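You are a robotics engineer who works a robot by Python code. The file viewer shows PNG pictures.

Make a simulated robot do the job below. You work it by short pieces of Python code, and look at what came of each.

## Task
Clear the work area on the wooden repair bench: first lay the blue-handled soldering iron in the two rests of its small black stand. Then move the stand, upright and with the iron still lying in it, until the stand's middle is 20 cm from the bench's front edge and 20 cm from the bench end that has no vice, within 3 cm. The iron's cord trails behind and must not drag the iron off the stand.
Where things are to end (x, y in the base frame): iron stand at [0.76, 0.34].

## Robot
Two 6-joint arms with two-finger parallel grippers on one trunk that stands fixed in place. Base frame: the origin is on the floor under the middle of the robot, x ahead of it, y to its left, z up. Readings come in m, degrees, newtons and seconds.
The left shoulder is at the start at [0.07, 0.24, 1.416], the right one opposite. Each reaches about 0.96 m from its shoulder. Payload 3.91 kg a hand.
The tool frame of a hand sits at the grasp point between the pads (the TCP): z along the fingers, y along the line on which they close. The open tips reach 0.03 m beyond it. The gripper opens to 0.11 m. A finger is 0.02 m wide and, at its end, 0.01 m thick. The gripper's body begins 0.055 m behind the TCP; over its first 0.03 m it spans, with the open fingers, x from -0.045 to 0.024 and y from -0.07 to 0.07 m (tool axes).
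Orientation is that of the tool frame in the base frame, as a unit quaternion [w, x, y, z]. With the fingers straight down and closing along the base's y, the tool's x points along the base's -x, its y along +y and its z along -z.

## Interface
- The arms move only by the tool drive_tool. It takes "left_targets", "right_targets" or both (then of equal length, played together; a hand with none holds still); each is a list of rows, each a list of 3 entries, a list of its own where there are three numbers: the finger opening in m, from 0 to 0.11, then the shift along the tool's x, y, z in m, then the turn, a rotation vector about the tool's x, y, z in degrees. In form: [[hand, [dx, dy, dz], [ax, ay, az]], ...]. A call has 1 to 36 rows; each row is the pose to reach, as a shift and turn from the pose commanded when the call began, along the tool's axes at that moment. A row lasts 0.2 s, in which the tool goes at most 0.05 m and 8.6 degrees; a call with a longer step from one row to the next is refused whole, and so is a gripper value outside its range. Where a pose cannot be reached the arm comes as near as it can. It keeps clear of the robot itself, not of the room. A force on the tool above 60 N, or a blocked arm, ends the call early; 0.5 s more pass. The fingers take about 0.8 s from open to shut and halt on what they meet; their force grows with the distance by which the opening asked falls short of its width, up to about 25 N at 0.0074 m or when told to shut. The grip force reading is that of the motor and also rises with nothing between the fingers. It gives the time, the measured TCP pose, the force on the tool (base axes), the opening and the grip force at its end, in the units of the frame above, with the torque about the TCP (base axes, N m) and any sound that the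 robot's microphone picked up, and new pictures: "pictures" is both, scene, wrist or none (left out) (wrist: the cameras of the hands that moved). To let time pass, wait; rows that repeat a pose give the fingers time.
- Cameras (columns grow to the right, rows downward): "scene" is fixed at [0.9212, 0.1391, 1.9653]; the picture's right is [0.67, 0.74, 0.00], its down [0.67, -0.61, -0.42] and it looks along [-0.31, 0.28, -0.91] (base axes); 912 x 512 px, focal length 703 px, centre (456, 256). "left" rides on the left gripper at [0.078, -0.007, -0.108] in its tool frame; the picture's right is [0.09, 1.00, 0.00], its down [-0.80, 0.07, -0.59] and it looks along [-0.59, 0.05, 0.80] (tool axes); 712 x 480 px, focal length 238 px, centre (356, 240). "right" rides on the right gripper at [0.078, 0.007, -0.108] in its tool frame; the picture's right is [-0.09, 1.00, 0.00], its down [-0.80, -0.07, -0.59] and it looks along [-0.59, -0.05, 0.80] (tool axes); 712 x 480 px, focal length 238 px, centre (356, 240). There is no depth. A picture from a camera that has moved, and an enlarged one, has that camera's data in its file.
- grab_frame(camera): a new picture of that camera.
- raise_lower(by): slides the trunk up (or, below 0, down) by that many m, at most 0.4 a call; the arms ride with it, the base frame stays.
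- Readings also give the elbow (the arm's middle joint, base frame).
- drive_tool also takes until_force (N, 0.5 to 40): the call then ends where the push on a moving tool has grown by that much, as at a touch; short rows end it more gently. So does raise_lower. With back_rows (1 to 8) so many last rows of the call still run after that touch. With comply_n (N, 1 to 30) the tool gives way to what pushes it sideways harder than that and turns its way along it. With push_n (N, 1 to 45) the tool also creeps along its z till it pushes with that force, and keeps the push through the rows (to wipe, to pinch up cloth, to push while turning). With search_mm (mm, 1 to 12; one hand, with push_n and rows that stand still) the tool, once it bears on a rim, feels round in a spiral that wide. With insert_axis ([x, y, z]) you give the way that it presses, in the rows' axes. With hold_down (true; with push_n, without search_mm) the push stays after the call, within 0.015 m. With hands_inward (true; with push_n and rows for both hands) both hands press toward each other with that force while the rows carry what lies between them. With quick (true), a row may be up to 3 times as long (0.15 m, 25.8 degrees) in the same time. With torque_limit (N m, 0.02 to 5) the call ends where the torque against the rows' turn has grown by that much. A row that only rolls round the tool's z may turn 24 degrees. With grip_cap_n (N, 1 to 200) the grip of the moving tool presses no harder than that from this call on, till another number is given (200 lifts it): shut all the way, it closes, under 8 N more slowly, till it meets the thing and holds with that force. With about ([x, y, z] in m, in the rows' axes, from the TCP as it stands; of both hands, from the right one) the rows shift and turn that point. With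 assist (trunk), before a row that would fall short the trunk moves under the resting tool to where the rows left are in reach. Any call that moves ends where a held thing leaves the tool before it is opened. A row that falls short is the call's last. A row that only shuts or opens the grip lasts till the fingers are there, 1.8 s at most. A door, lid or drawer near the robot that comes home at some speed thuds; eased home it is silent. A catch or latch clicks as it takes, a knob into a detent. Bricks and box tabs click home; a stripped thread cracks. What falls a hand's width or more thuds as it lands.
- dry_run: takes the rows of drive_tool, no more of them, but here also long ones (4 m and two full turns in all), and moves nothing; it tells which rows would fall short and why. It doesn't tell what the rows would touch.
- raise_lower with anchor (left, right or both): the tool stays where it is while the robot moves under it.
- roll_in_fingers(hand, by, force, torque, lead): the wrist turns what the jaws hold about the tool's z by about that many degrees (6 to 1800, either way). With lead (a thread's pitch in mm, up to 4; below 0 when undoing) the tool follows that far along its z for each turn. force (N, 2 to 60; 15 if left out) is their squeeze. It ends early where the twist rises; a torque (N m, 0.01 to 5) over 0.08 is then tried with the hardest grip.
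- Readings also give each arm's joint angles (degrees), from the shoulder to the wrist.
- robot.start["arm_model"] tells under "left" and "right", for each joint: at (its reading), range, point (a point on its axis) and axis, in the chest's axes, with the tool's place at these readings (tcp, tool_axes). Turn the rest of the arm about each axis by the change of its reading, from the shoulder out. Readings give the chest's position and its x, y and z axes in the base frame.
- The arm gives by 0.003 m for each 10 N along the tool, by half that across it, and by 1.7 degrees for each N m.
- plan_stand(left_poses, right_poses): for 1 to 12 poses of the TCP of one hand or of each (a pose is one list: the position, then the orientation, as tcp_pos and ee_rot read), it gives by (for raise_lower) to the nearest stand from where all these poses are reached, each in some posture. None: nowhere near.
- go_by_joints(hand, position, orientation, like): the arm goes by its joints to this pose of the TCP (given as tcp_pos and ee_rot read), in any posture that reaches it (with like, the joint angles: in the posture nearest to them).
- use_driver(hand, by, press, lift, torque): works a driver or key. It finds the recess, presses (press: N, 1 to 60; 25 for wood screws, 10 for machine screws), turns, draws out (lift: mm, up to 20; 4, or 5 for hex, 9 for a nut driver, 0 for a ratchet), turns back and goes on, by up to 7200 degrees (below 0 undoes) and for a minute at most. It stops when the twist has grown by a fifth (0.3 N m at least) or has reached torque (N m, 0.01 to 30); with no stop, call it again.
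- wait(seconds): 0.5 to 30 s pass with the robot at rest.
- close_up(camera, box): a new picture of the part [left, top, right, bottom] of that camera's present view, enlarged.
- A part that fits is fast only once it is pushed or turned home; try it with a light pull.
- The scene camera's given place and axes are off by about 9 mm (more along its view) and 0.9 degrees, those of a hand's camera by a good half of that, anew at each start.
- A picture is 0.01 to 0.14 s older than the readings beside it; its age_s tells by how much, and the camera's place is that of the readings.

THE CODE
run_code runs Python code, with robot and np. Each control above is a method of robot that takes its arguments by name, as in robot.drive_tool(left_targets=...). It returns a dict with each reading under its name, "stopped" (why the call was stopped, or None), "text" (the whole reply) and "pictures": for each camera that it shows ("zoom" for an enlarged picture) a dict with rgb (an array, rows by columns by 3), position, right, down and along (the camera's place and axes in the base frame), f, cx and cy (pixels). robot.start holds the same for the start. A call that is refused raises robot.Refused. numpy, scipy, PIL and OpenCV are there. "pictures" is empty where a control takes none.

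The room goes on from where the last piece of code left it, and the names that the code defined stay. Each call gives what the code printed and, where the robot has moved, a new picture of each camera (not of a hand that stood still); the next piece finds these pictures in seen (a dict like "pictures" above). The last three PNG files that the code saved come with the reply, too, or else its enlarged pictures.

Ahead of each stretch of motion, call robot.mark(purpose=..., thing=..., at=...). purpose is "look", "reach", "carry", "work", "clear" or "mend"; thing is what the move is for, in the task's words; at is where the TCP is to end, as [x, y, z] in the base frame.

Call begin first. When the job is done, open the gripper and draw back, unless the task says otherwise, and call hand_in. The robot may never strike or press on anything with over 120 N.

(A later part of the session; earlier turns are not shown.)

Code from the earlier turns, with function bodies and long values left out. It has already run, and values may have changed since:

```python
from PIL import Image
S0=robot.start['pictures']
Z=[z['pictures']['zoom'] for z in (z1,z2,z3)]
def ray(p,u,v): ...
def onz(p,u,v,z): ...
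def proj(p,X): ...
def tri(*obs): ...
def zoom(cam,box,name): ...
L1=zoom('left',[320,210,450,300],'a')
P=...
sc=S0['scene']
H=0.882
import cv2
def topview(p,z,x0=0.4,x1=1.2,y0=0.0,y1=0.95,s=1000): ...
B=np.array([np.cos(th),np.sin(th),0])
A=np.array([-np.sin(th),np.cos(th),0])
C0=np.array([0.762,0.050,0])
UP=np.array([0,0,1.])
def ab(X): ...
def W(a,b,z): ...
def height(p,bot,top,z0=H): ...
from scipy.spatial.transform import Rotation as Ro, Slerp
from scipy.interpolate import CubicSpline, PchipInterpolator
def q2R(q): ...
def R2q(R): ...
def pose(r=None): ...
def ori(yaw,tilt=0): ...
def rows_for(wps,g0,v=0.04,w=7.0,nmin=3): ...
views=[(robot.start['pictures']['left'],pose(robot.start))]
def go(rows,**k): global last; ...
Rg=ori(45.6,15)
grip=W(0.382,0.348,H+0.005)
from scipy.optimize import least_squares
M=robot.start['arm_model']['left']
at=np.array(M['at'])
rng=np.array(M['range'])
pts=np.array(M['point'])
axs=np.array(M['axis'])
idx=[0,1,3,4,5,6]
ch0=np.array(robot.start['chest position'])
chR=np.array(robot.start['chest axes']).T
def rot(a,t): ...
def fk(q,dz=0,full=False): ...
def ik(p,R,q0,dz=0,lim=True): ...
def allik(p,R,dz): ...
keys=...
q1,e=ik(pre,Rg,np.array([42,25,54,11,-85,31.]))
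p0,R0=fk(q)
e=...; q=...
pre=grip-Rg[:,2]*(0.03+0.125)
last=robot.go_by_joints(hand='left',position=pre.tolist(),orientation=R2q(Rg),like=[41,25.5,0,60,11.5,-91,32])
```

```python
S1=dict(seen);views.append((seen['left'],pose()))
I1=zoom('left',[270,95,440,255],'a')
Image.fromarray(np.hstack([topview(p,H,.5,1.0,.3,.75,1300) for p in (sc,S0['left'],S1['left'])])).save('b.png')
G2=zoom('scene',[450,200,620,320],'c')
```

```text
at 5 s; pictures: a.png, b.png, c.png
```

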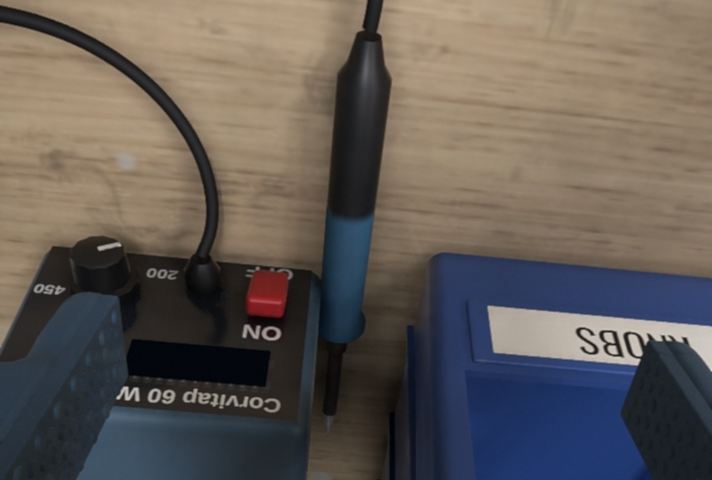

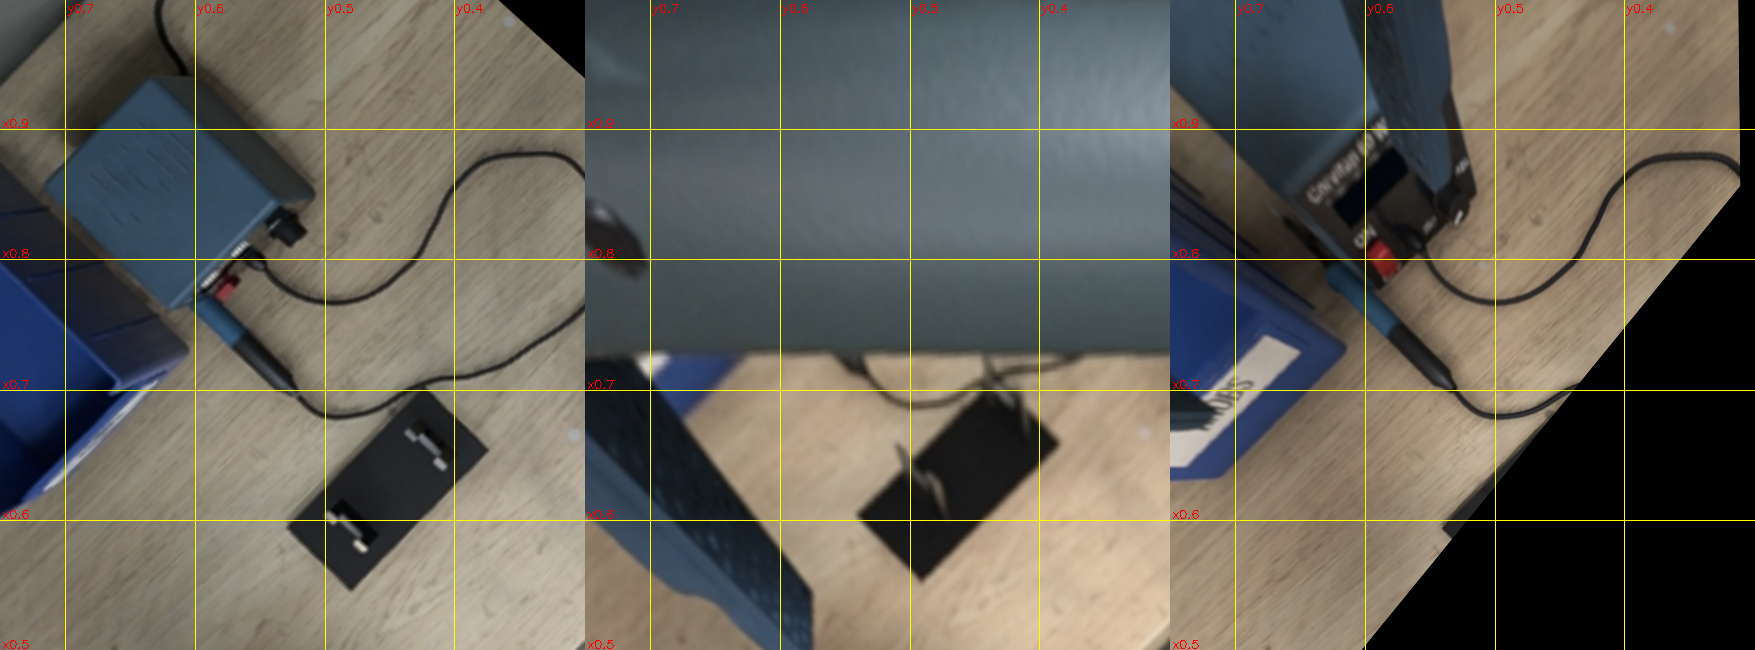

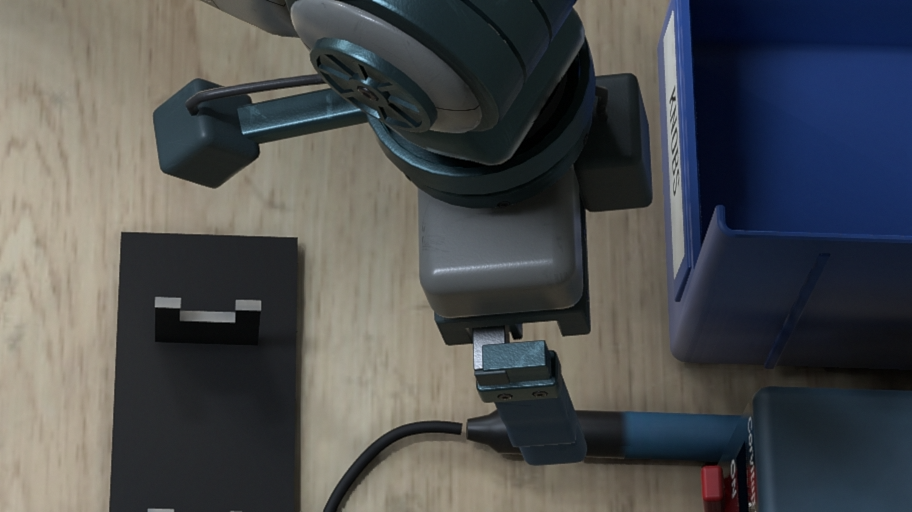

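```python
def mosaic(cam,k=3):
    b=robot.grab_frame(camera=cam)['pictures'][cam];h,w=b['rgb'].shape[:2]
    out=cv2.resize(b['rgb'],(w*k,h*k));m=dict(b,f=b['f']*k,cx=b['cx']*k,cy=b['cy']*k)
    for i in range(k):
        for j in range(k):
            z=robot.close_up(camera=cam,box=[int(j*w/k),int(i*h/k),int(np.ceil((j+1)*w/k)),int(np.ceil((i+1)*h/k))])['pictures']['zoom']
            s=m['f']/z['f'];T=np.array([[s,0,m['cx']-.5-s*(z['cx']-.5)],[0,s,m['cy']-.5-s*(z['cy']-.5)]])
            cv2.warpAffine(z['rgb'],T,(w*k,h*k),dst=out,borderMode=cv2.BORDER_TRANSPARENT)
    m['rgb']=out;return m
SM=mosaic('scene');LM1=mosaic('left')
def rect(p,z,s=1000,a0=0.0,a1=1.0,b0=0.0,b1=0.6):
    aa,bb=np.meshgrid(np.arange(a1,a0,-1/s),np.arange(b0,b1,1/s),indexing='ij')
    D=C0+aa[...,None]*A+bb[...,None]*B+z*UP-p['position'];w=np.maximum(D@p['along'],1e-3)
    u=p['cx']-.5+p['f']*(D@p['right'])/w;v=p['cy']-.5+p['f']*(D@p['down'])/w
    return cv2.remap(p['rgb'],u.astype('f4'),v.astype('f4'),cv2.INTER_LINEAR)
def match(p1,p2,z,r=20,sr=18,thr=.6):
    i1,i2=rect(p1,z),rect(p2,z)
    def prep(i):
        g=i.astype('f4').mean(2);m=(i[...,0].astype(int)-i[...,2]>15)&(g>75)
        g=np.log(g+5);mf=m.astype('f4');d=cv2.GaussianBlur(g,(0,0),1.2)-cv2.GaussianBlur(g*mf,(0,0),6)/(cv2.GaussianBlur(mf,(0,0),6)+1e-6);return d*cv2.erode(mf,np.ones((7,7))),m
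    (g1,m1),(g2,m2)=prep(i1),prep(i2);out=[]
    for y in range(r+sr,g1.shape[0]-r-sr,22):
        for x in range(r+sr,g1.shape[1]-r-sr,22):
            sl=np.s_[y-r-5:y+r+6,x-r-5:x+r+6]
            if m1[sl].mean()<.999 or m2[sl].mean()<.999: continue
            c=cv2.matchTemplate(g2[y-r-sr:y+r+sr+1,x-r-sr:x+r+sr+1],g1[y-r:y+r+1,x-r:x+r+1],cv2.TM_CCOEFF_NORMED);_,mx,_,(i,j)=cv2.minMaxLoc(c)
            if mx<thr or min(i,j)==0 or max(i,j)==2*sr: continue
            dx=i-sr+.5*(c[j,i-1]-c[j,i+1])/(c[j,i-1]-2*mx+c[j,i+1]);dy=j-sr+.5*(c[j-1,i]-c[j+1,i])/(c[j-1,i]-2*mx+c[j+1,i])
            out.append([*proj(p1,W(1-y/1000,x/1000,z)),*proj(p2,W(1-(y+dy)/1000,(x+dx)/1000,z))])
    return np.array(out)
def corr(p,e):
    R=np.column_stack([p['right'],p['down'],p['along']]);R2=R@Ro.from_rotvec(e[3:],degrees=True).as_matrix()
    return dict(p,position=p['position']+R@e[:3]/1000,right=R2[:,0],down=R2[:,1],along=R2[:,2])
def onzv(p,uv,z):
    d=p['along']+np.outer((uv[:,0]-p['cx'])/p['f'],p['right'])+np.outer((uv[:,1]-p['cy'])/p['f'],p['down']);return p['position']+d*((z-p['position'][2])/d[:,2])[:,None]
pairs=[(sc,S0['left'],match(sc,S0['left'],H)),(SM,LM1,match(SM,LM1,H))];print([len(x[2]) for x in pairs])
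def fit():
    n=len(pairs)
    def f(x):
        r=[x[:6]/[6,6,10,.6,.6,.6],x[6:12]/[3.5,3.5,5,.35,.35,.35],x[13:]/np.tile([.4,.4,.4,.06,.06,.06],n)]
        for k,(p1,p2,m) in enumerate(pairs):
            z=x[12]/1000+.88;r.append(((onzv(corr(p1,x[:6]),m[:,:2],z)-onzv(corr(p2,x[6:12]+x[13+6*k:19+6*k]),m[:,2:],z))[:,:2]/.0007).ravel())
        return np.concatenate(r)
    r=least_squares(f,np.zeros(13+6*n),loss='soft_l1',f_scale=1.5);sd=np.sqrt(np.diag(np.linalg.inv(r.jac.T@r.jac)))
    print('scene',r.x[:6],'\nleft',r.x[6:12],'\nH',.88+r.x[12]/1000,'\nsd',sd[:13],'\nper view',r.x[13:].reshape(-1,6),'med res',np.median(np.abs(r.fun))*.7);return r.x[:6],r.x[6:12],.88+r.x[12]/1000
es,el,Hf=fit()
F1=zoom('left',[225,175,315,255],'a');F2=zoom('left',[420,190,510,270],'b')
```

```text
[242, 62]
scene [ 7.786  -0.973   7.3598  0.193  -0.0708  0.6502] 
left [-4.2253 -0.4469 -0.8635  0.0575 -0.1157 -0.1594] 
H 0.8840330736593301 
sd [3.5824 2.3712 5.8997 0.0865 0.1039 0.1811 2.3137 2.9397 3.1857 0.0639
 0.1408 0.1475 4.2001] 
per view [[-0.0189 -0.0695  0.0253  0.0367  0.019  -0.0063]
 [-0.0241  0.0636 -0.0308 -0.0346 -0.0226  0.0018]] med res 0.09497861915191973
at 5 s; pictures: a.png, b.png
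```

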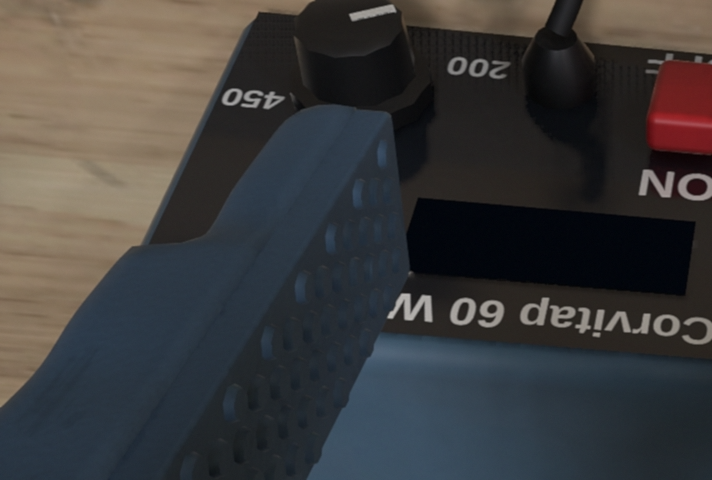

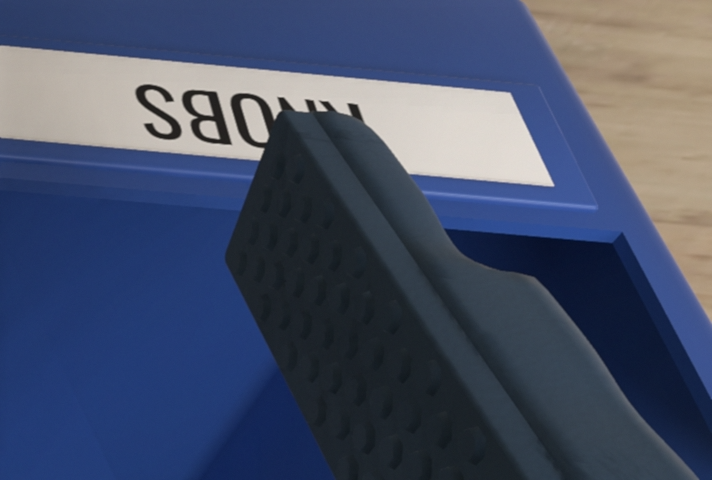

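```python
p1_,R1_=pose()
tipobs=[(F1,(390,112),1,-1),(F1,(410,271),-1,-1),(F2,(281,111),1,1),(F2,(225,259),-1,1)]
for p,uv,sx,sy in tipobs: X=p1_+R1_@[.01*sx,.055*sy,.03];print(uv,proj(p,X),proj(corr(p,el),X))
def fit():
    n=len(pairs)
    def f(x):
        r=[x[:6]/[6,6,10,.6,.6,.6],x[6:12]/[3.5,3.5,5,.35,.35,.35],x[13:16]/[1,.6,.7],x[16:]/np.tile([.4,.4,.4,.06,.06,.06],n)]
        for p,uv,sx,sy in tipobs:
            X=p1_+R1_@[(.01+x[13]/1000)*sx,(.055+x[14]/1000)*sy,.03+x[15]/1000];r.append((proj(corr(p,x[6:12]),X)-uv)/4)
        for k,(p1,p2,m) in enumerate(pairs):
            z=x[12]/1000+.88;r.append(((onzv(corr(p1,x[:6]),m[:,:2],z)-onzv(corr(p2,x[6:12]+x[16+6*k:22+6*k]),m[:,2:],z))[:,:2]/.0005).ravel())
        return np.concatenate(r)
    r=least_squares(f,np.zeros(16+6*n),loss='soft_l1',f_scale=1.5);sd=np.sqrt(np.diag(np.linalg.inv(r.jac.T@r.jac)))
    print('scene',r.x[:6],'\nleft',r.x[6:12],'\nH',.88+r.x[12]/1000,'tips',r.x[13:16],'\nsd',sd[:13],'\nper view',r.x[16:].reshape(-1,6),'med res',np.median(np.abs(r.fun))*.5);return r.x[:6],r.x[6:12],.88+r.x[12]/1000
es,el,Hf=fit()
c=corr(I1,el)
print('iron wrist',*[ab(onz(c,*uv,Hf+.0095)) for uv in [(369,37),(337,76),(391,79),(328,211),(375,214),(323,310),(364,312),(342,338),(331,415),(329,430)]],sep='\n')
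c=corr(Z[2],es);print('iron scene',*[ab(onz(c,*uv,Hf+.0095)) for uv in [(170,244),(215,246),(391,252),(550,258),(391,220),(391,286)]],sep='\n')
c=corr(Z[1],es);print('stand',*[ab(onz(c,*uv,Hf+.006)) for uv in [(342,45),(543,53),(325,460),(536,466)]],sep='\n')
for k,(a,b) in P.items(): X,e=tri((c,*a),(corr(L1,el),*b));print(k,ab(X),e)
I2=zoom('left',[315,185,385,245],'a')
```

```text
(390, 112) [352.5652  83.039 ] [400.0938  89.462 ]
(410, 271) [375.5732 248.2238] [419.2481 253.2082]
(281, 111) [216.1895  74.5543] [256.0535  82.751 ]
(225, 259) [164.5812 228.1721] [201.7097 235.1369]
scene [ 9.2136  1.1177  7.3139  0.1546 -0.1142  0.5734] 
left [-5.0802 -3.266   2.5098  0.0453 -0.0674 -0.2268] 
H 0.8786117186845983 tips [-0.3668  0.5709 -0.2298] 
sd [2.0566 1.4025 1.7975 0.0636 0.0726 0.1134 0.3314 0.5216 1.5372 0.0554
 0.0962 0.0955 1.5455] 
per view [[-0.0032  0.1814 -0.108   0.0299  0.0203 -0.0009]
 [ 0.0621 -0.1973  0.0472 -0.0297 -0.0154  0.0062]] med res 0.09680932230426986
iron wrist
[0.3755 0.2981 0.8881]
[0.3666 0.3107 0.8881]
[0.3837 0.3099 0.8881]
[0.3666 0.3599 0.8881]
[0.3839 0.3593 0.8881]
[0.3671 0.408  0.8881]
[0.3844 0.4072 0.8881]
[0.3763 0.4232 0.8881]
[0.3746 0.476  0.8881]
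[0.3742 0.488  0.8881]
iron scene
[0.3754 0.298  0.8881]
[0.3752 0.3101 0.8881]
[0.3747 0.3576 0.8881]
[0.3742 0.4004 0.8881]
[0.384  0.358  0.8881]
[0.3649 0.3572 0.8881]
stand
[0.4568 0.1636 0.8846]
[0.4557 0.2331 0.8846]
[0.3065 0.1625 0.8846]
[0.3064 0.2315 0.8846]
FL [0.457  0.163  0.8831] [0.0007649520586451492, 0.000764952058645021]
FR [0.4559 0.2329 0.8835] [0.0003264974287319094, 0.000326497428731946]
NL [0.3069 0.1624 0.8832] [4.823440932243131e-05, 4.823440932240543e-05]
r1L [0.4115 0.1828 0.9193] [0.00022372644199089592, 0.000223726441990939]
r1R [0.4114 0.2132 0.9187] [6.344932381583171e-05, 6.344932381579065e-05]
r2L [0.3266 0.1818 0.9188] [0.00010690813187794362, 0.00010690813187768541]
r2R [0.3263 0.2125 0.9182] [5.067339699230673e-05, 5.067339699228262e-05]
n1 [0.4118 0.1985 0.9069] [0.000990748095422894, 0.0009907480954227726]
n2 [0.3265 0.1979 0.9073] [0.0007408000211954531, 0.0007408000211952703]
cordend [0.3757 0.2982 0.8879] [2.623909213262997e-05, 2.623909213251584e-05]
at 5 s; pictures: a.png
```

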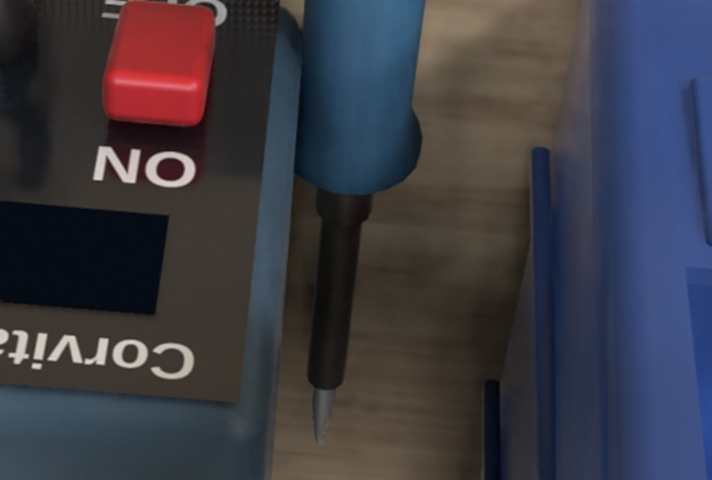

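```python
Rg=ori(45.1,15);grip=W(0.3755,0.357,Hf+0.0045);gt=grip-Rg[:,2]*.03
robot.mark(purpose='reach',thing='soldering iron',at=gt.tolist())
rows=rows_for([(gt-Rg[:,2]*.085,Rg,0.04),(gt-Rg[:,2]*.018,Rg,0.04)],0.06,v=.018)
print(robot.dry_run(left_targets=rows)['text'])
go(rows)
LM2=mosaic('left');pairs.append((SM,LM2,match(SM,LM2,H)));print(len(pairs[-1][2]))
if len(pairs[-1][2])==0: pairs.pop()
es,el,Hf=fit()
I3=zoom('left',[250,130,470,310],'a');G3=zoom('scene',[490,230,650,350],'b')
```

```text
every row is in reach
9 rows None {'left_tcp_pos': [0.7347, 0.5601, 0.9292], 'left_ee_rot': [0.121, -0.378, 0.917, 0.049], 'left_ft_force': [0.4, 0.7, 1.1], 'left_moment': [0.01, 0.0, -0.01], 'left_opening': 0.0397, 'left_gripper_force': 0.0, 'left_joint angles': [48.0, 23.2, 0.0, 32.5, 8.8, -69.4, 26.9], 'left_elbow': [0.3658, 0.4041, 1.1775], "left joints allow a turn about the tool's z of": [200.0, -140.0]} ab [0.3764 0.3454 0.9292]
17
scene [ 9.7483  1.4348  7.2192  0.1495 -0.1268  0.5565] 
left [-5.0581 -3.406   3.0131  0.0233 -0.0736 -0.2476] 
H 0.8778600707648603 tips [-0.394   0.4169 -0.1786] 
sd [1.9114 1.3308 1.6701 0.0616 0.0693 0.1006 0.3176 0.5049 1.4343 0.0521
 0.0904 0.0862 1.3924] 
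per view [[-0.0354  0.0969 -0.1132  0.0476  0.0338  0.0042]
 [-0.0054 -0.3646  0.149  -0.0144 -0.005   0.0106]
 [ 0.0434  0.2115 -0.0719 -0.0297 -0.0271 -0.0116]] med res 0.10100204272323055
at 8 s; pictures: scene, left, a.png, b.png
```

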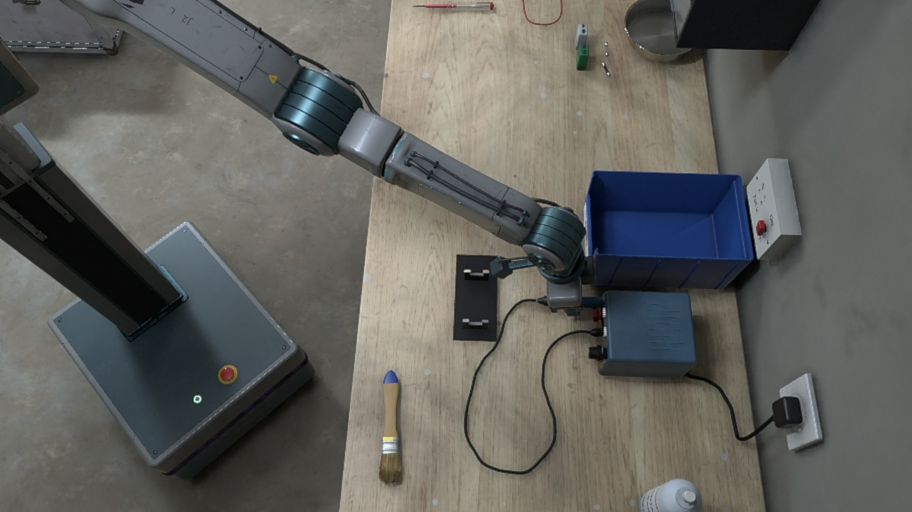

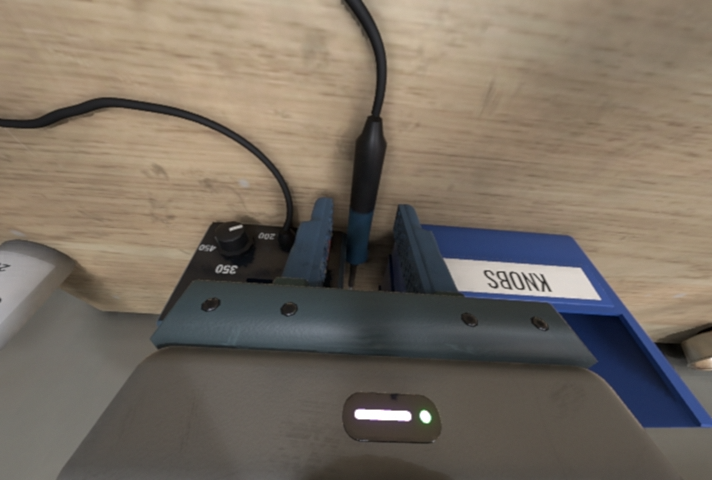

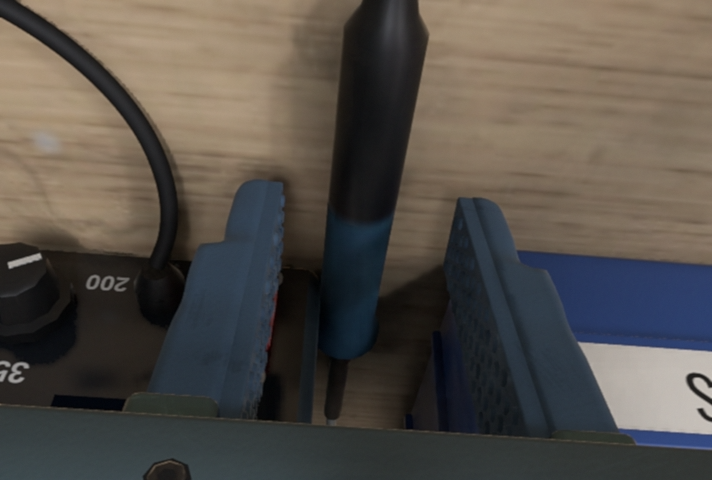

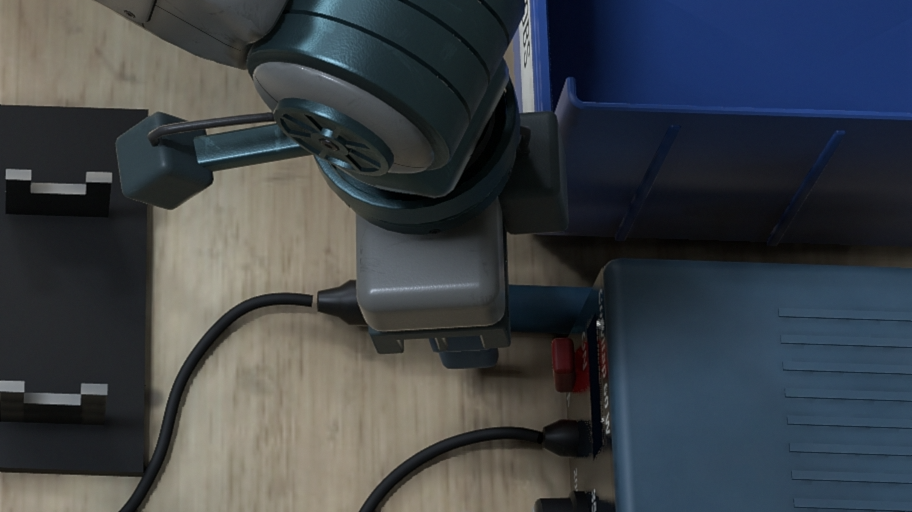

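```python
c=corr(I3,el);e=[ab(onz(c,*uv,Hf+.009)) for uv in [(344,35),(429,37),(328,210),(396,214),(320,322),(376,324)]];print(*e,sep='\n')
ai=(e[2][0]+e[3][0])/2;print(ai)
assert abs(ai-.375)<.003
grip=W(ai+.0005,0.357,Hf+0.0045);gt=grip-Rg[:,2]*.03
go(rows_for([(gt,Rg,0.04)],0.04,v=.005),until_force=5)
if last['stopped'] is None:
    go([[0.0,[0,0,0],[0,0,0]]])
    I4=zoom('left',[250,100,470,310],'a')
```

```text
[0.3663 0.3118 0.8869]
[0.3834 0.3107 0.8869]
[0.3656 0.3609 0.8869]
[0.3836 0.3606 0.8869]
[0.3657 0.4113 0.8869]
[0.3839 0.4103 0.8869]
0.37459602431000694
6 rows None {'left_tcp_pos': [0.7385, 0.5615, 0.9117], 'left_ee_rot': [0.12, -0.378, 0.917, 0.049], 'left_ft_force': [0.0, 0.0, 0.0], 'left_moment': [0.01, -0.04, 0.01], 'left_opening': 0.0397, 'left_gripper_force': 0.0, 'left_joint angles': [50.5, 22.6, 0.0, 25.3, 7.9, -64.7, 26.2], 'left_elbow': [0.374, 0.3966, 1.1927], "left joints allow a turn about the tool's z of": [190.0, -140.0]} ab [0.3747 0.349  0.9117]
1 rows None {'left_tcp_pos': [0.7382, 0.5627, 0.9135], 'left_ee_rot': [0.119, -0.382, 0.915, 0.05], 'left_ft_force': [0.3, 0.3, -0.3], 'left_mean force': [-0.13, -0.04, 0.12], 'left_moment': [0.02, -0.01, -0.02], 'left_opening': 0.0163, 'left_gripper_force': 25.0, 'left_joint angles': [50.9, 22.6, 0.0, 24.8, 7.7, -64.5, 26.6], 'left_elbow': [0.3764, 0.4001, 1.1929], "left joints allow a turn about the tool's z of": [190.0, -140.0]} ab [0.3757 0.3497 0.9135]
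at 11 s; pictures: scene, left, a.png
```

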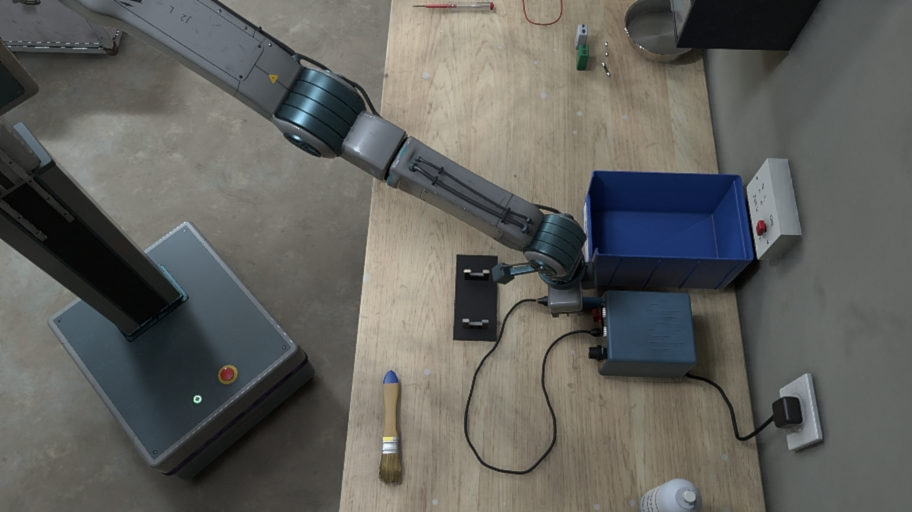

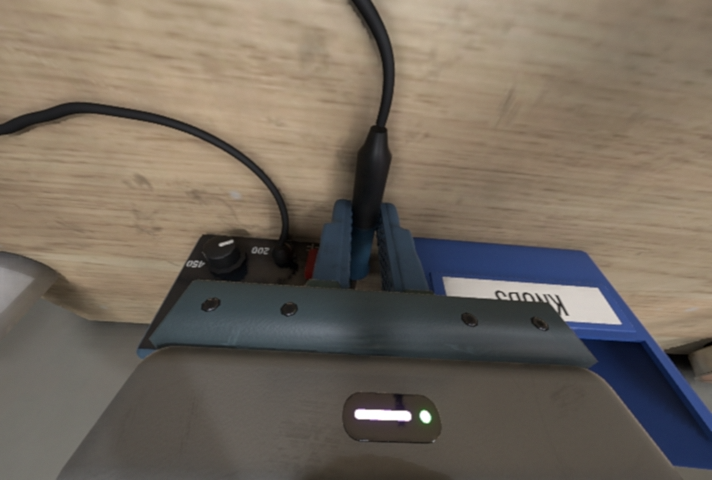

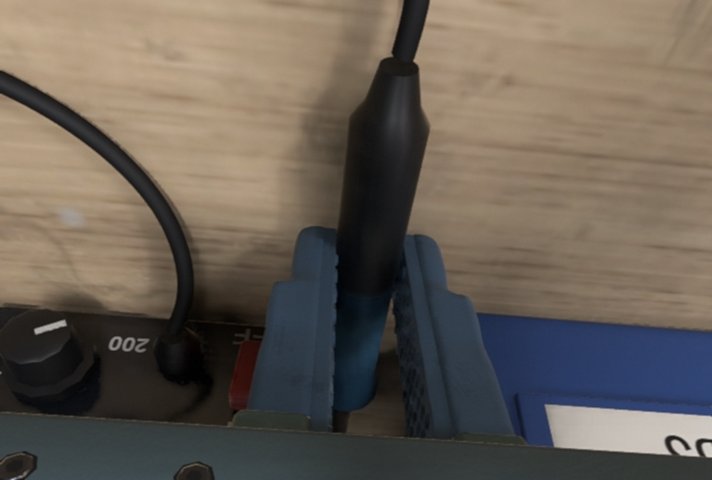

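```python
pg,Rgr=pose()
t=pg+UP*.13-B*.035+A*.012
robot.mark(purpose='carry',thing='soldering iron',at=t.tolist())
go(rows_for([(pg+UP*.03-B*.009+A*.003,Rg,0),(t,Rg,0)],0,v=.02))
I5=zoom('left',[250,100,470,310],'a');G5=zoom('scene',[400,220,720,490],'b')
```

```text
9 rows None {'left_tcp_pos': [0.7071, 0.5453, 1.0431], 'left_ee_rot': [0.122, -0.378, 0.917, 0.05], 'left_ft_force': [0.4, 0.4, -1.2], 'left_moment': [0.04, 0.02, -0.04], 'left_opening': 0.0163, 'left_gripper_force': 24.7, 'left_joint angles': [40.7, 26.8, 0.0, 62.5, 12.7, -92.2, 31.1], 'left_elbow': [0.3226, 0.4253, 1.1464], "left joints allow a turn about the tool's z of": [200.0, -140.0]} ab [0.3858 0.3155 1.0431]
at 14 s; pictures: scene, left, a.png, b.png
```

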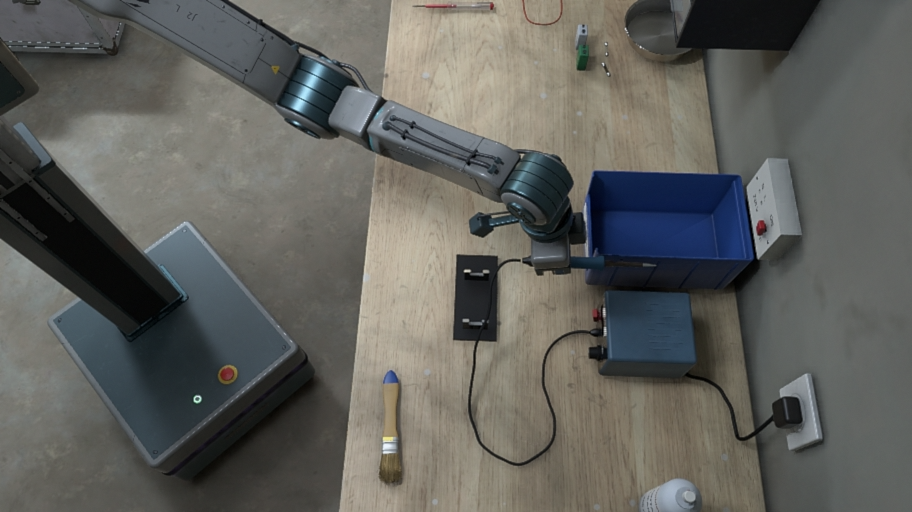

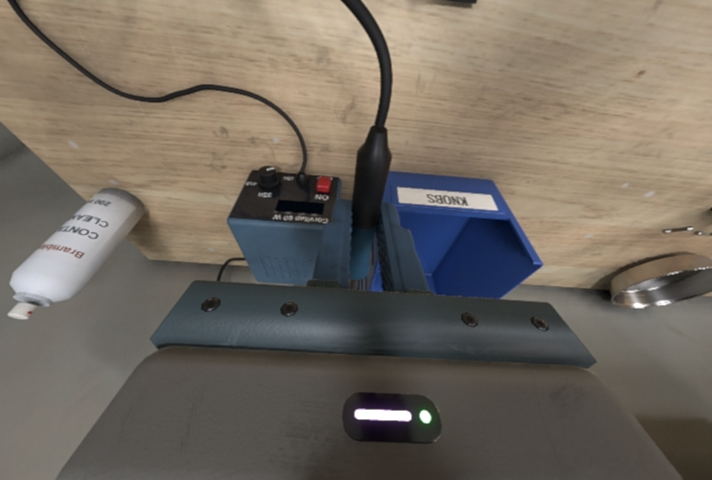

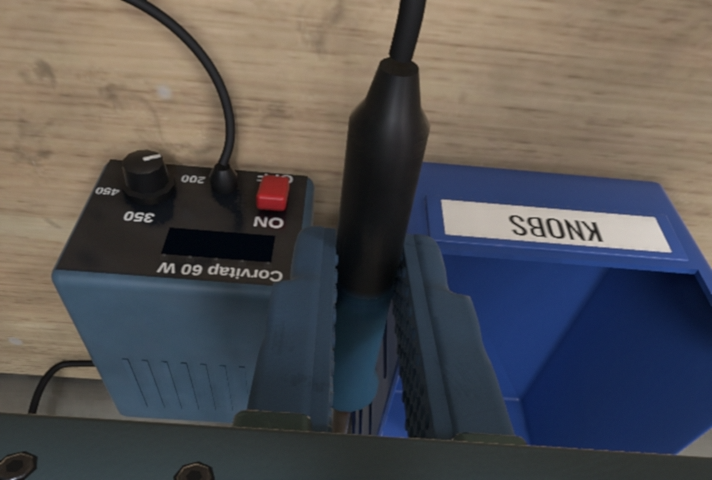

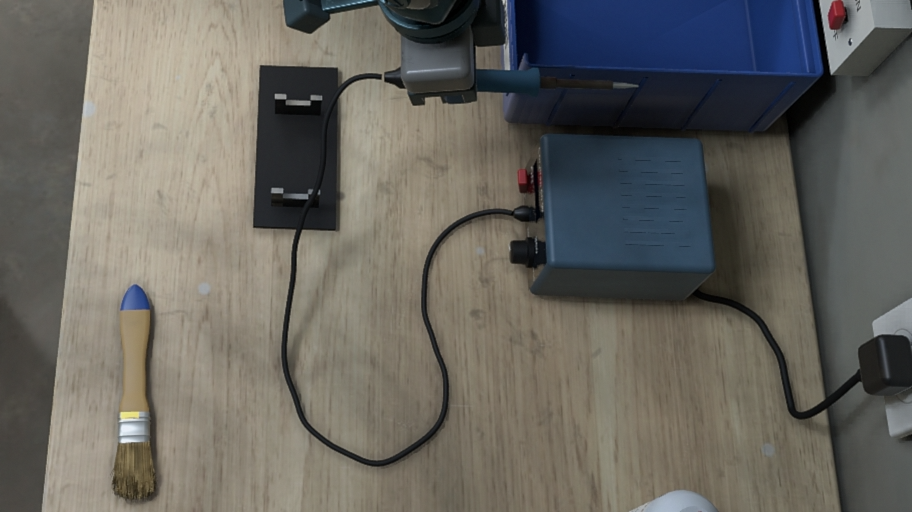

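```python
scc=corr(sc,es)
uv0=np.array([(591,332),(578,331.5),(566,335),(555,342),(547,353),(543.5,366),(543,381),(546,395),(552,411),(555,426),(554,441),(547,454),(537,464),(524,472),(508,472),(494,468),(482,461),(472,447),(466,431),(466,413),(471,394),(474,378),(481,363),(493,350),(500,338),(504,323),(512,309),(524,301),(538,300)],float)
print('plug',ab(tri((corr(Z[2],es),489,436),(corr(I1,el),204,258))[0]))
hz=np.full(len(uv0),.002);hz[:5]=[.022,.019,.012,.006,.003];hz[-3:]=[.004,.007,.009]
X0=np.array([ab(onz(scc,*u,Hf+h)) for u,h in zip(uv0,hz)]);X0=np.c_[X0[:,1],X0[:,0],X0[:,2]-Hf]  # (b,a,h)
s=np.r_[0,np.cumsum(np.linalg.norm(np.diff(X0,axis=0),axis=1))];N=34;X0=CubicSpline(s,X0)(np.linspace(0,s[-1],N+1));D0=np.diff(X0,axis=0);dl=s[-1]/N;print('len',s[-1])
def skew(v): 
    K=np.zeros(v.shape[:-1]+(3,3));K[...,0,1]=-v[...,2];K[...,0,2]=v[...,1];K[...,1,2]=-v[...,0];return K-np.swapaxes(K,-1,-2)
T=np.tril(np.ones((N,N)))
def nodes(R): return X0[0]+np.cumsum(np.einsum('nij,nj->ni',R,D0),0)
def step(R,pe,Re,Lg,mu,it=14):
    k=Lg**3/dl;kc=dl/2e-4;Xp=nodes(R);Nn=np.minimum(np.maximum(0,.002-Xp[:,2])*kc,20*dl)
    for _ in range(it):
        D=np.einsum('nij,nj->ni',R,D0);X=X0[0]+np.cumsum(D,0)
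        J=(T[:,None,:,None]*np.transpose(-skew(D),(1,0,2))[None]).reshape(3*N,3*N)
        g=np.zeros((N,3));h=np.zeros((N,3));g[:,2]=dl;pen=X[:,2]<.002;g[:,2]+=kc*pen*(X[:,2]-.002);h[:,2]=kc*pen+(~pen)*dl/np.maximum(X[:,2]-.0017,3e-4)
        d=(X-Xp)[:,:2];w=mu*Nn/np.sqrt((d**2).sum(1)+1e-9);g[:,:2]+=w[:,None]*d;h[:,:2]+=w[:,None]
        Fe=3e3*(X[-1]-pe);g[-1]+=Fe;h[-1]+=3e3
        Ra=np.concatenate([np.eye(3)[None],R,Re[None]]);r=Ro.from_matrix(Ra[1:]@np.swapaxes(Ra[:-1],1,2)).as_rotvec()
        G=J.T@g.ravel()+k*(r[:-1]-r[1:]).ravel();Hh=J.T@(h.ravel()[:,None]*J)+k*np.kron(2.01*np.eye(N)-np.eye(N,k=1)-np.eye(N,k=-1),np.eye(3))
        dx=-np.linalg.solve(Hh,G).reshape(N,3);dx*=min(1,.1/np.abs(dx).max());R=Ro.from_rotvec(dx).as_matrix()@R
        Nn=.7*Nn+.3*np.minimum(np.maximum(0,.002-X[:,2])*kc,20*dl)
    return R,Fe
g0=np.array([.357,.375,.009,0.]);off=X0[-1]-g0[:3]
def run(R,path,Lg,mu):
    out=[]
    for a,b in zip(path[:-1],path[1:]):
        a=np.array(a,float);b=np.array(b,float);n=int(max(np.linalg.norm((b-a)[:3])/.006,abs(b[3]-a[3])/4))+1
        for t in np.linspace(0,1,n+1)[1:]:
            g=a+(b-a)*t;Re=rot(UP,np.radians(g[3]));R,Fe=step(R,g[:3]+Re@off,Re,Lg,mu)
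        out.append((R,g,Fe))
    return out
g1=g0+[-.034,.010,.13,0];im=G5['rgb'].copy();c=corr(G5,es);ST={}
import time;t0=time.time()
for Lg,col in [(.04,(255,0,0)),(.07,(0,255,0)),(.11,(0,0,255)),(.17,(255,255,0))]:
    R=run(np.tile(np.eye(3),(N,1,1)),[g0,g0,g1],Lg,.7)[-1][0];ST[Lg]=R
    cv2.polylines(im,[np.array([proj(c,W(x[1],x[0],x[2]+Hf)) for x in nodes(R)]).astype('i4')],False,col,1)
print(time.time()-t0);Image.fromarray(im).save('a.png')
G6=zoom('scene',[510,225,670,305],'b')
```

```text
plug [0.3205 0.3806 0.8951]
len 0.667771555358197
0.3671555519104004
at 14 s; pictures: a.png, b.png
```

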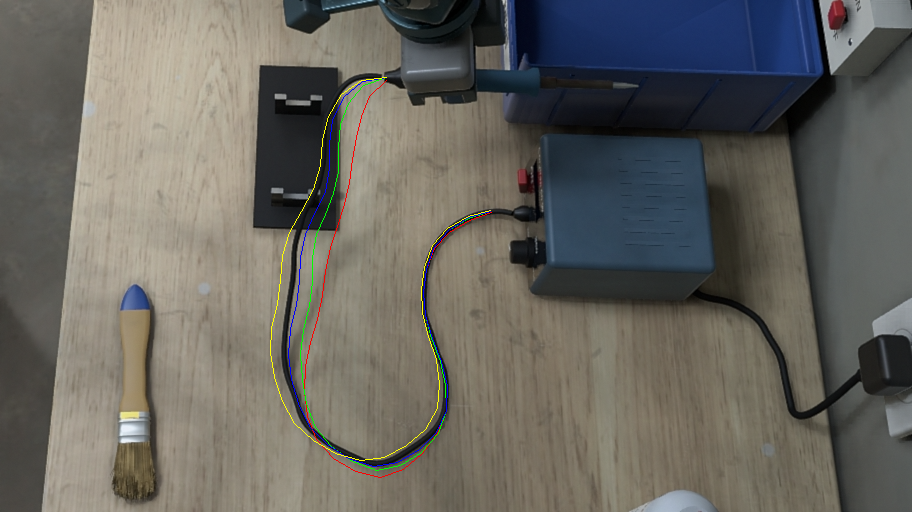

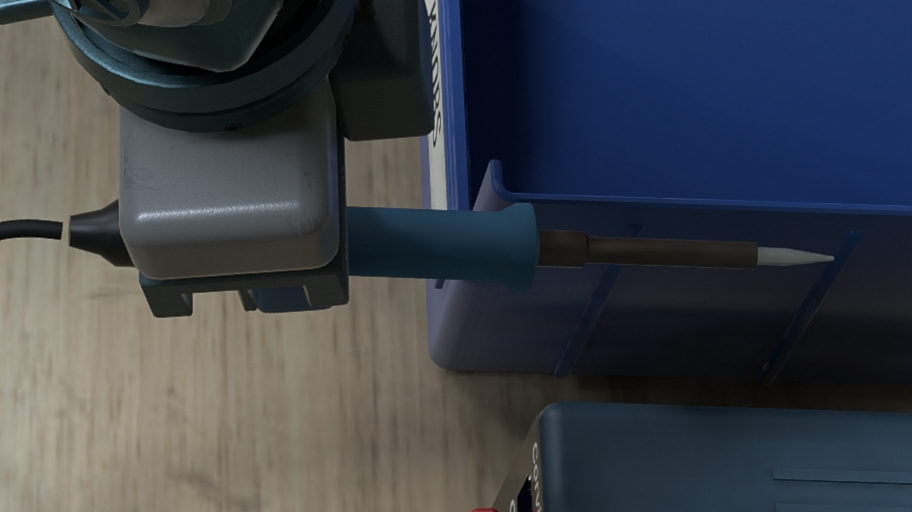

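```python
def draw(res,title):
    im=np.full((520,440,3),235,'u1');px=lambda b,a:(int(20+b*700),int(450-a*700))
    def box(b0,b1,a0,a1,c): cv2.rectangle(im,px(b0,a0),px(b1,a1),c,1)
    box(0,.61,0,1,(0,0,0));box(.163,.233,.307,.457,(90,90,90));box(.165,.235,.125,.275,(0,150,0));box(.394,.524,.255,.365,(0,0,200));box(.378,.61,.412,.562,(0,0,200));box(.06,.09,.08,.25,(150,100,0));cv2.circle(im,px(.47,.07),19,(0,0,0))
    for (R,g,Fe),col in zip(res,[(200,170,0),(255,0,0),(0,0,255),(200,0,200),(0,160,160)]):
        X=np.r_[X0[:1],nodes(R)]
        for u,v in zip(X[:-1],X[1:]): cv2.line(im,px(*u[:2]),px(*v[:2]),col,3 if v[2]<.006 else 1)
        d=rot(UP,np.radians(g[3]))[:,0];cv2.line(im,px(*(g[:3]-.06*d)[:2]),px(*(g[:3]+.13*d)[:2]),col,2);print(title,g,'force(m of cord)',Fe,'maxh',X[:,2].max().round(3))
    cv2.putText(im,title,(25,15),0,.5,(0,0,0));return im
Lg=.13;Rr=run(np.tile(np.eye(3),(N,1,1)),[g0,g0,g1],Lg,.7)[-1][0]
gA=[.198,.369,.036,90]
opts={'A':[g1,[.198,.369,.1,90],gA,[.2,.187,.036,90]],'A turn':[g1,[.198,.369,.1,90],gA,[.2,.187,.036,130]],'A -turn':[g1,[.198,.369,.1,90],gA,[.2,.187,.036,50]],'B':[g1,[.198,.369,.1,-90],[.198,.369,.036,-90],[.2,.187,.036,-90]]}
Image.fromarray(np.hstack([draw(run(Rr,p,Lg,.7),k) for k,p in opts.items()])).save('a.png')
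c=corr(G6,es);print(*[ab(onz(c,*uv,Hf+.0095+.1296)) for uv in [(70,231),(118,234),(400,209),(400,278),(497,244),(515,203),(515,290),(533,247),(587,249),(757,256),(833,259)]],sep='\n')
```

```text
A [ 0.198  0.369  0.1   90.   ] force(m of cord) [-0.1683  0.3859 -0.0648] maxh 0.1
A [ 0.198  0.369  0.036 90.   ] force(m of cord) [-0.1967  0.3128 -0.1142] maxh 0.036
A [ 0.2    0.187  0.036 90.   ] force(m of cord) [-0.2867  0.1005 -0.1268] maxh 0.036
A turn [ 0.198  0.369  0.1   90.   ] force(m of cord) [-0.1683  0.3859 -0.0648] maxh 0.1
A turn [ 0.198  0.369  0.036 90.   ] force(m of cord) [-0.1967  0.3128 -0.1142] maxh 0.036
A turn [  0.2     0.187   0.036 130.   ] force(m of cord) [-0.3627  0.0168 -0.1184] maxh 0.036
A -turn [ 0.198  0.369  0.1   90.   ] force(m of cord) [-0.1683  0.3859 -0.0648] maxh 0.1
A -turn [ 0.198  0.369  0.036 90.   ] force(m of cord) [-0.1967  0.3128 -0.1142] maxh 0.036
A -turn [ 0.2    0.187  0.036 50.   ] force(m of cord) [-0.1882  0.186  -0.1282] maxh 0.036
B [  0.198   0.369   0.1   -90.   ] force(m of cord) [ 0.1246 -0.2891 -0.264 ] maxh 0.1
B [  0.198   0.369   0.036 -90.   ] force(m of cord) [ 0.2265 -0.0784 -0.1287] maxh 0.036
B [  0.2     0.187   0.036 -90.   ] force(m of cord) [ 0.3651  0.1715 -0.1031] maxh 0.036
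[0.3863 0.2634 1.017 ]
[0.3858 0.2758 1.017 ]
[0.3949 0.3488 1.017 ]
[0.3754 0.3479 1.017 ]
[0.3857 0.3733 1.017 ]
[0.3975 0.3786 1.017 ]
[0.3728 0.3772 1.017 ]
[0.3851 0.3825 1.017 ]
[0.3849 0.3964 1.017 ]
[0.3841 0.4399 1.017 ]
[0.3838 0.4593 1.017 ]
at 14 s; pictures: a.png
```

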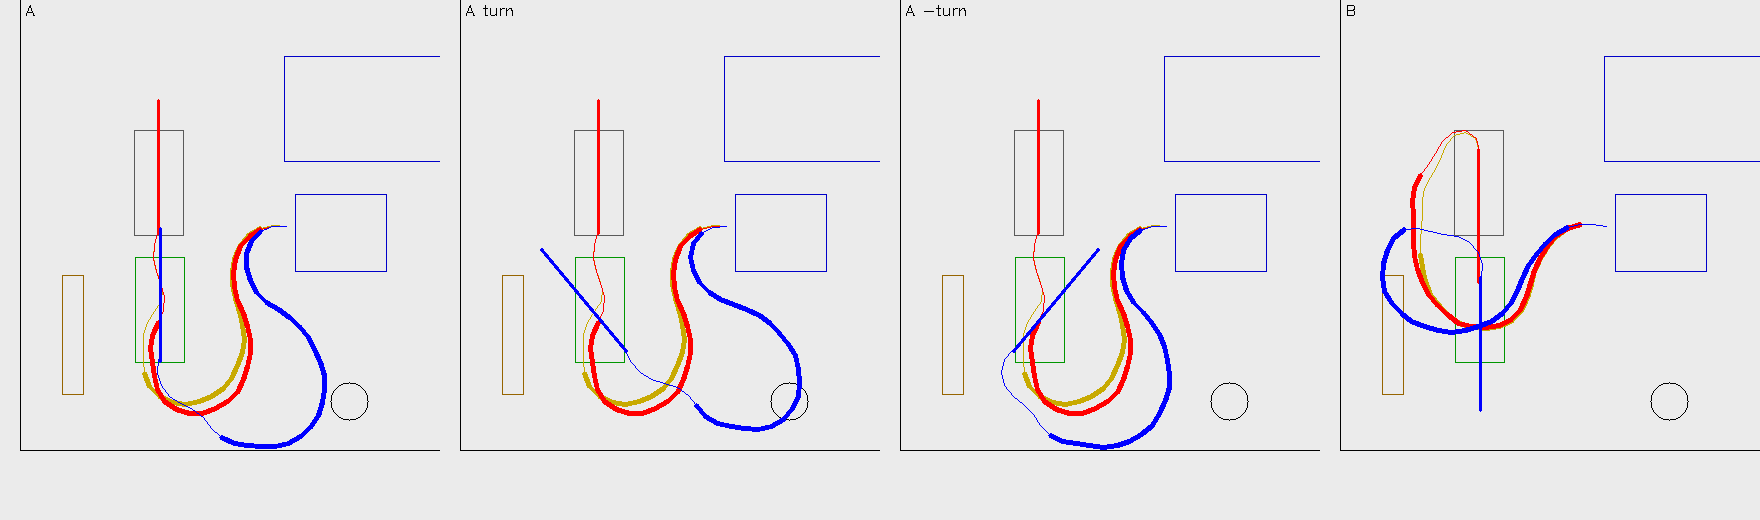

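```python
c=corr(Z[1],es);E={k:tri((c,*a),(corr(L1,el),*b))[0] for k,(a,b) in P.items()}
m1=(E['r1L']+E['r1R'])/2;m2=(E['r2L']+E['r2R'])/2;d=m1-m2;yawS=np.degrees(np.arctan2(d[1],d[0]));print(ab(m1),ab(m2),yawS)
Rp=ori(yawS,13.6);mid=(m1+m2)/2-A*.0015
pl=mid-Rp[:,2]*.03;pl[2]=0.939
robot.mark(purpose='carry',thing='soldering iron',at=pl.tolist())
rows=rows_for([(W(.378,.255,1.04),ori(80,14.5),0),(W(.367,.21,1.005),ori(115,14),0),(pl+UP*.028,Rp,0)],0,v=.02,w=6)
r=robot.dry_run(left_targets=rows)['text'];print(r)
if 'every row' in r:
    go(rows)
    I6=zoom('left',[250,90,490,310],'a');G7=zoom('scene',[410,215,550,365],'b')
```

```text
[0.4112 0.1983 0.9186] [0.3262 0.1975 0.9181] 135.05095278394484
every row is in reach
18 rows None {'left_tcp_pos': [0.6413, 0.4422, 0.9668], 'left_ee_rot': [-0.045, 0.918, -0.379, -0.112], 'left_ft_force': [-0.2, 0.4, -1.0], 'left_moment': [-0.01, 0.02, -0.02], 'left_opening': 0.0163, 'left_gripper_force': 24.8, 'left_joint angles': [35.8, 16.8, 0.0, 63.6, 2.3, -108.4, 124.9], 'left_elbow': [0.3171, 0.3604, 1.1082], "left joints allow a turn about the tool's z of": [290.0, -40.0]} ab [0.3606 0.1958 0.9668]
at 18 s; pictures: scene, left, a.png, b.png
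```

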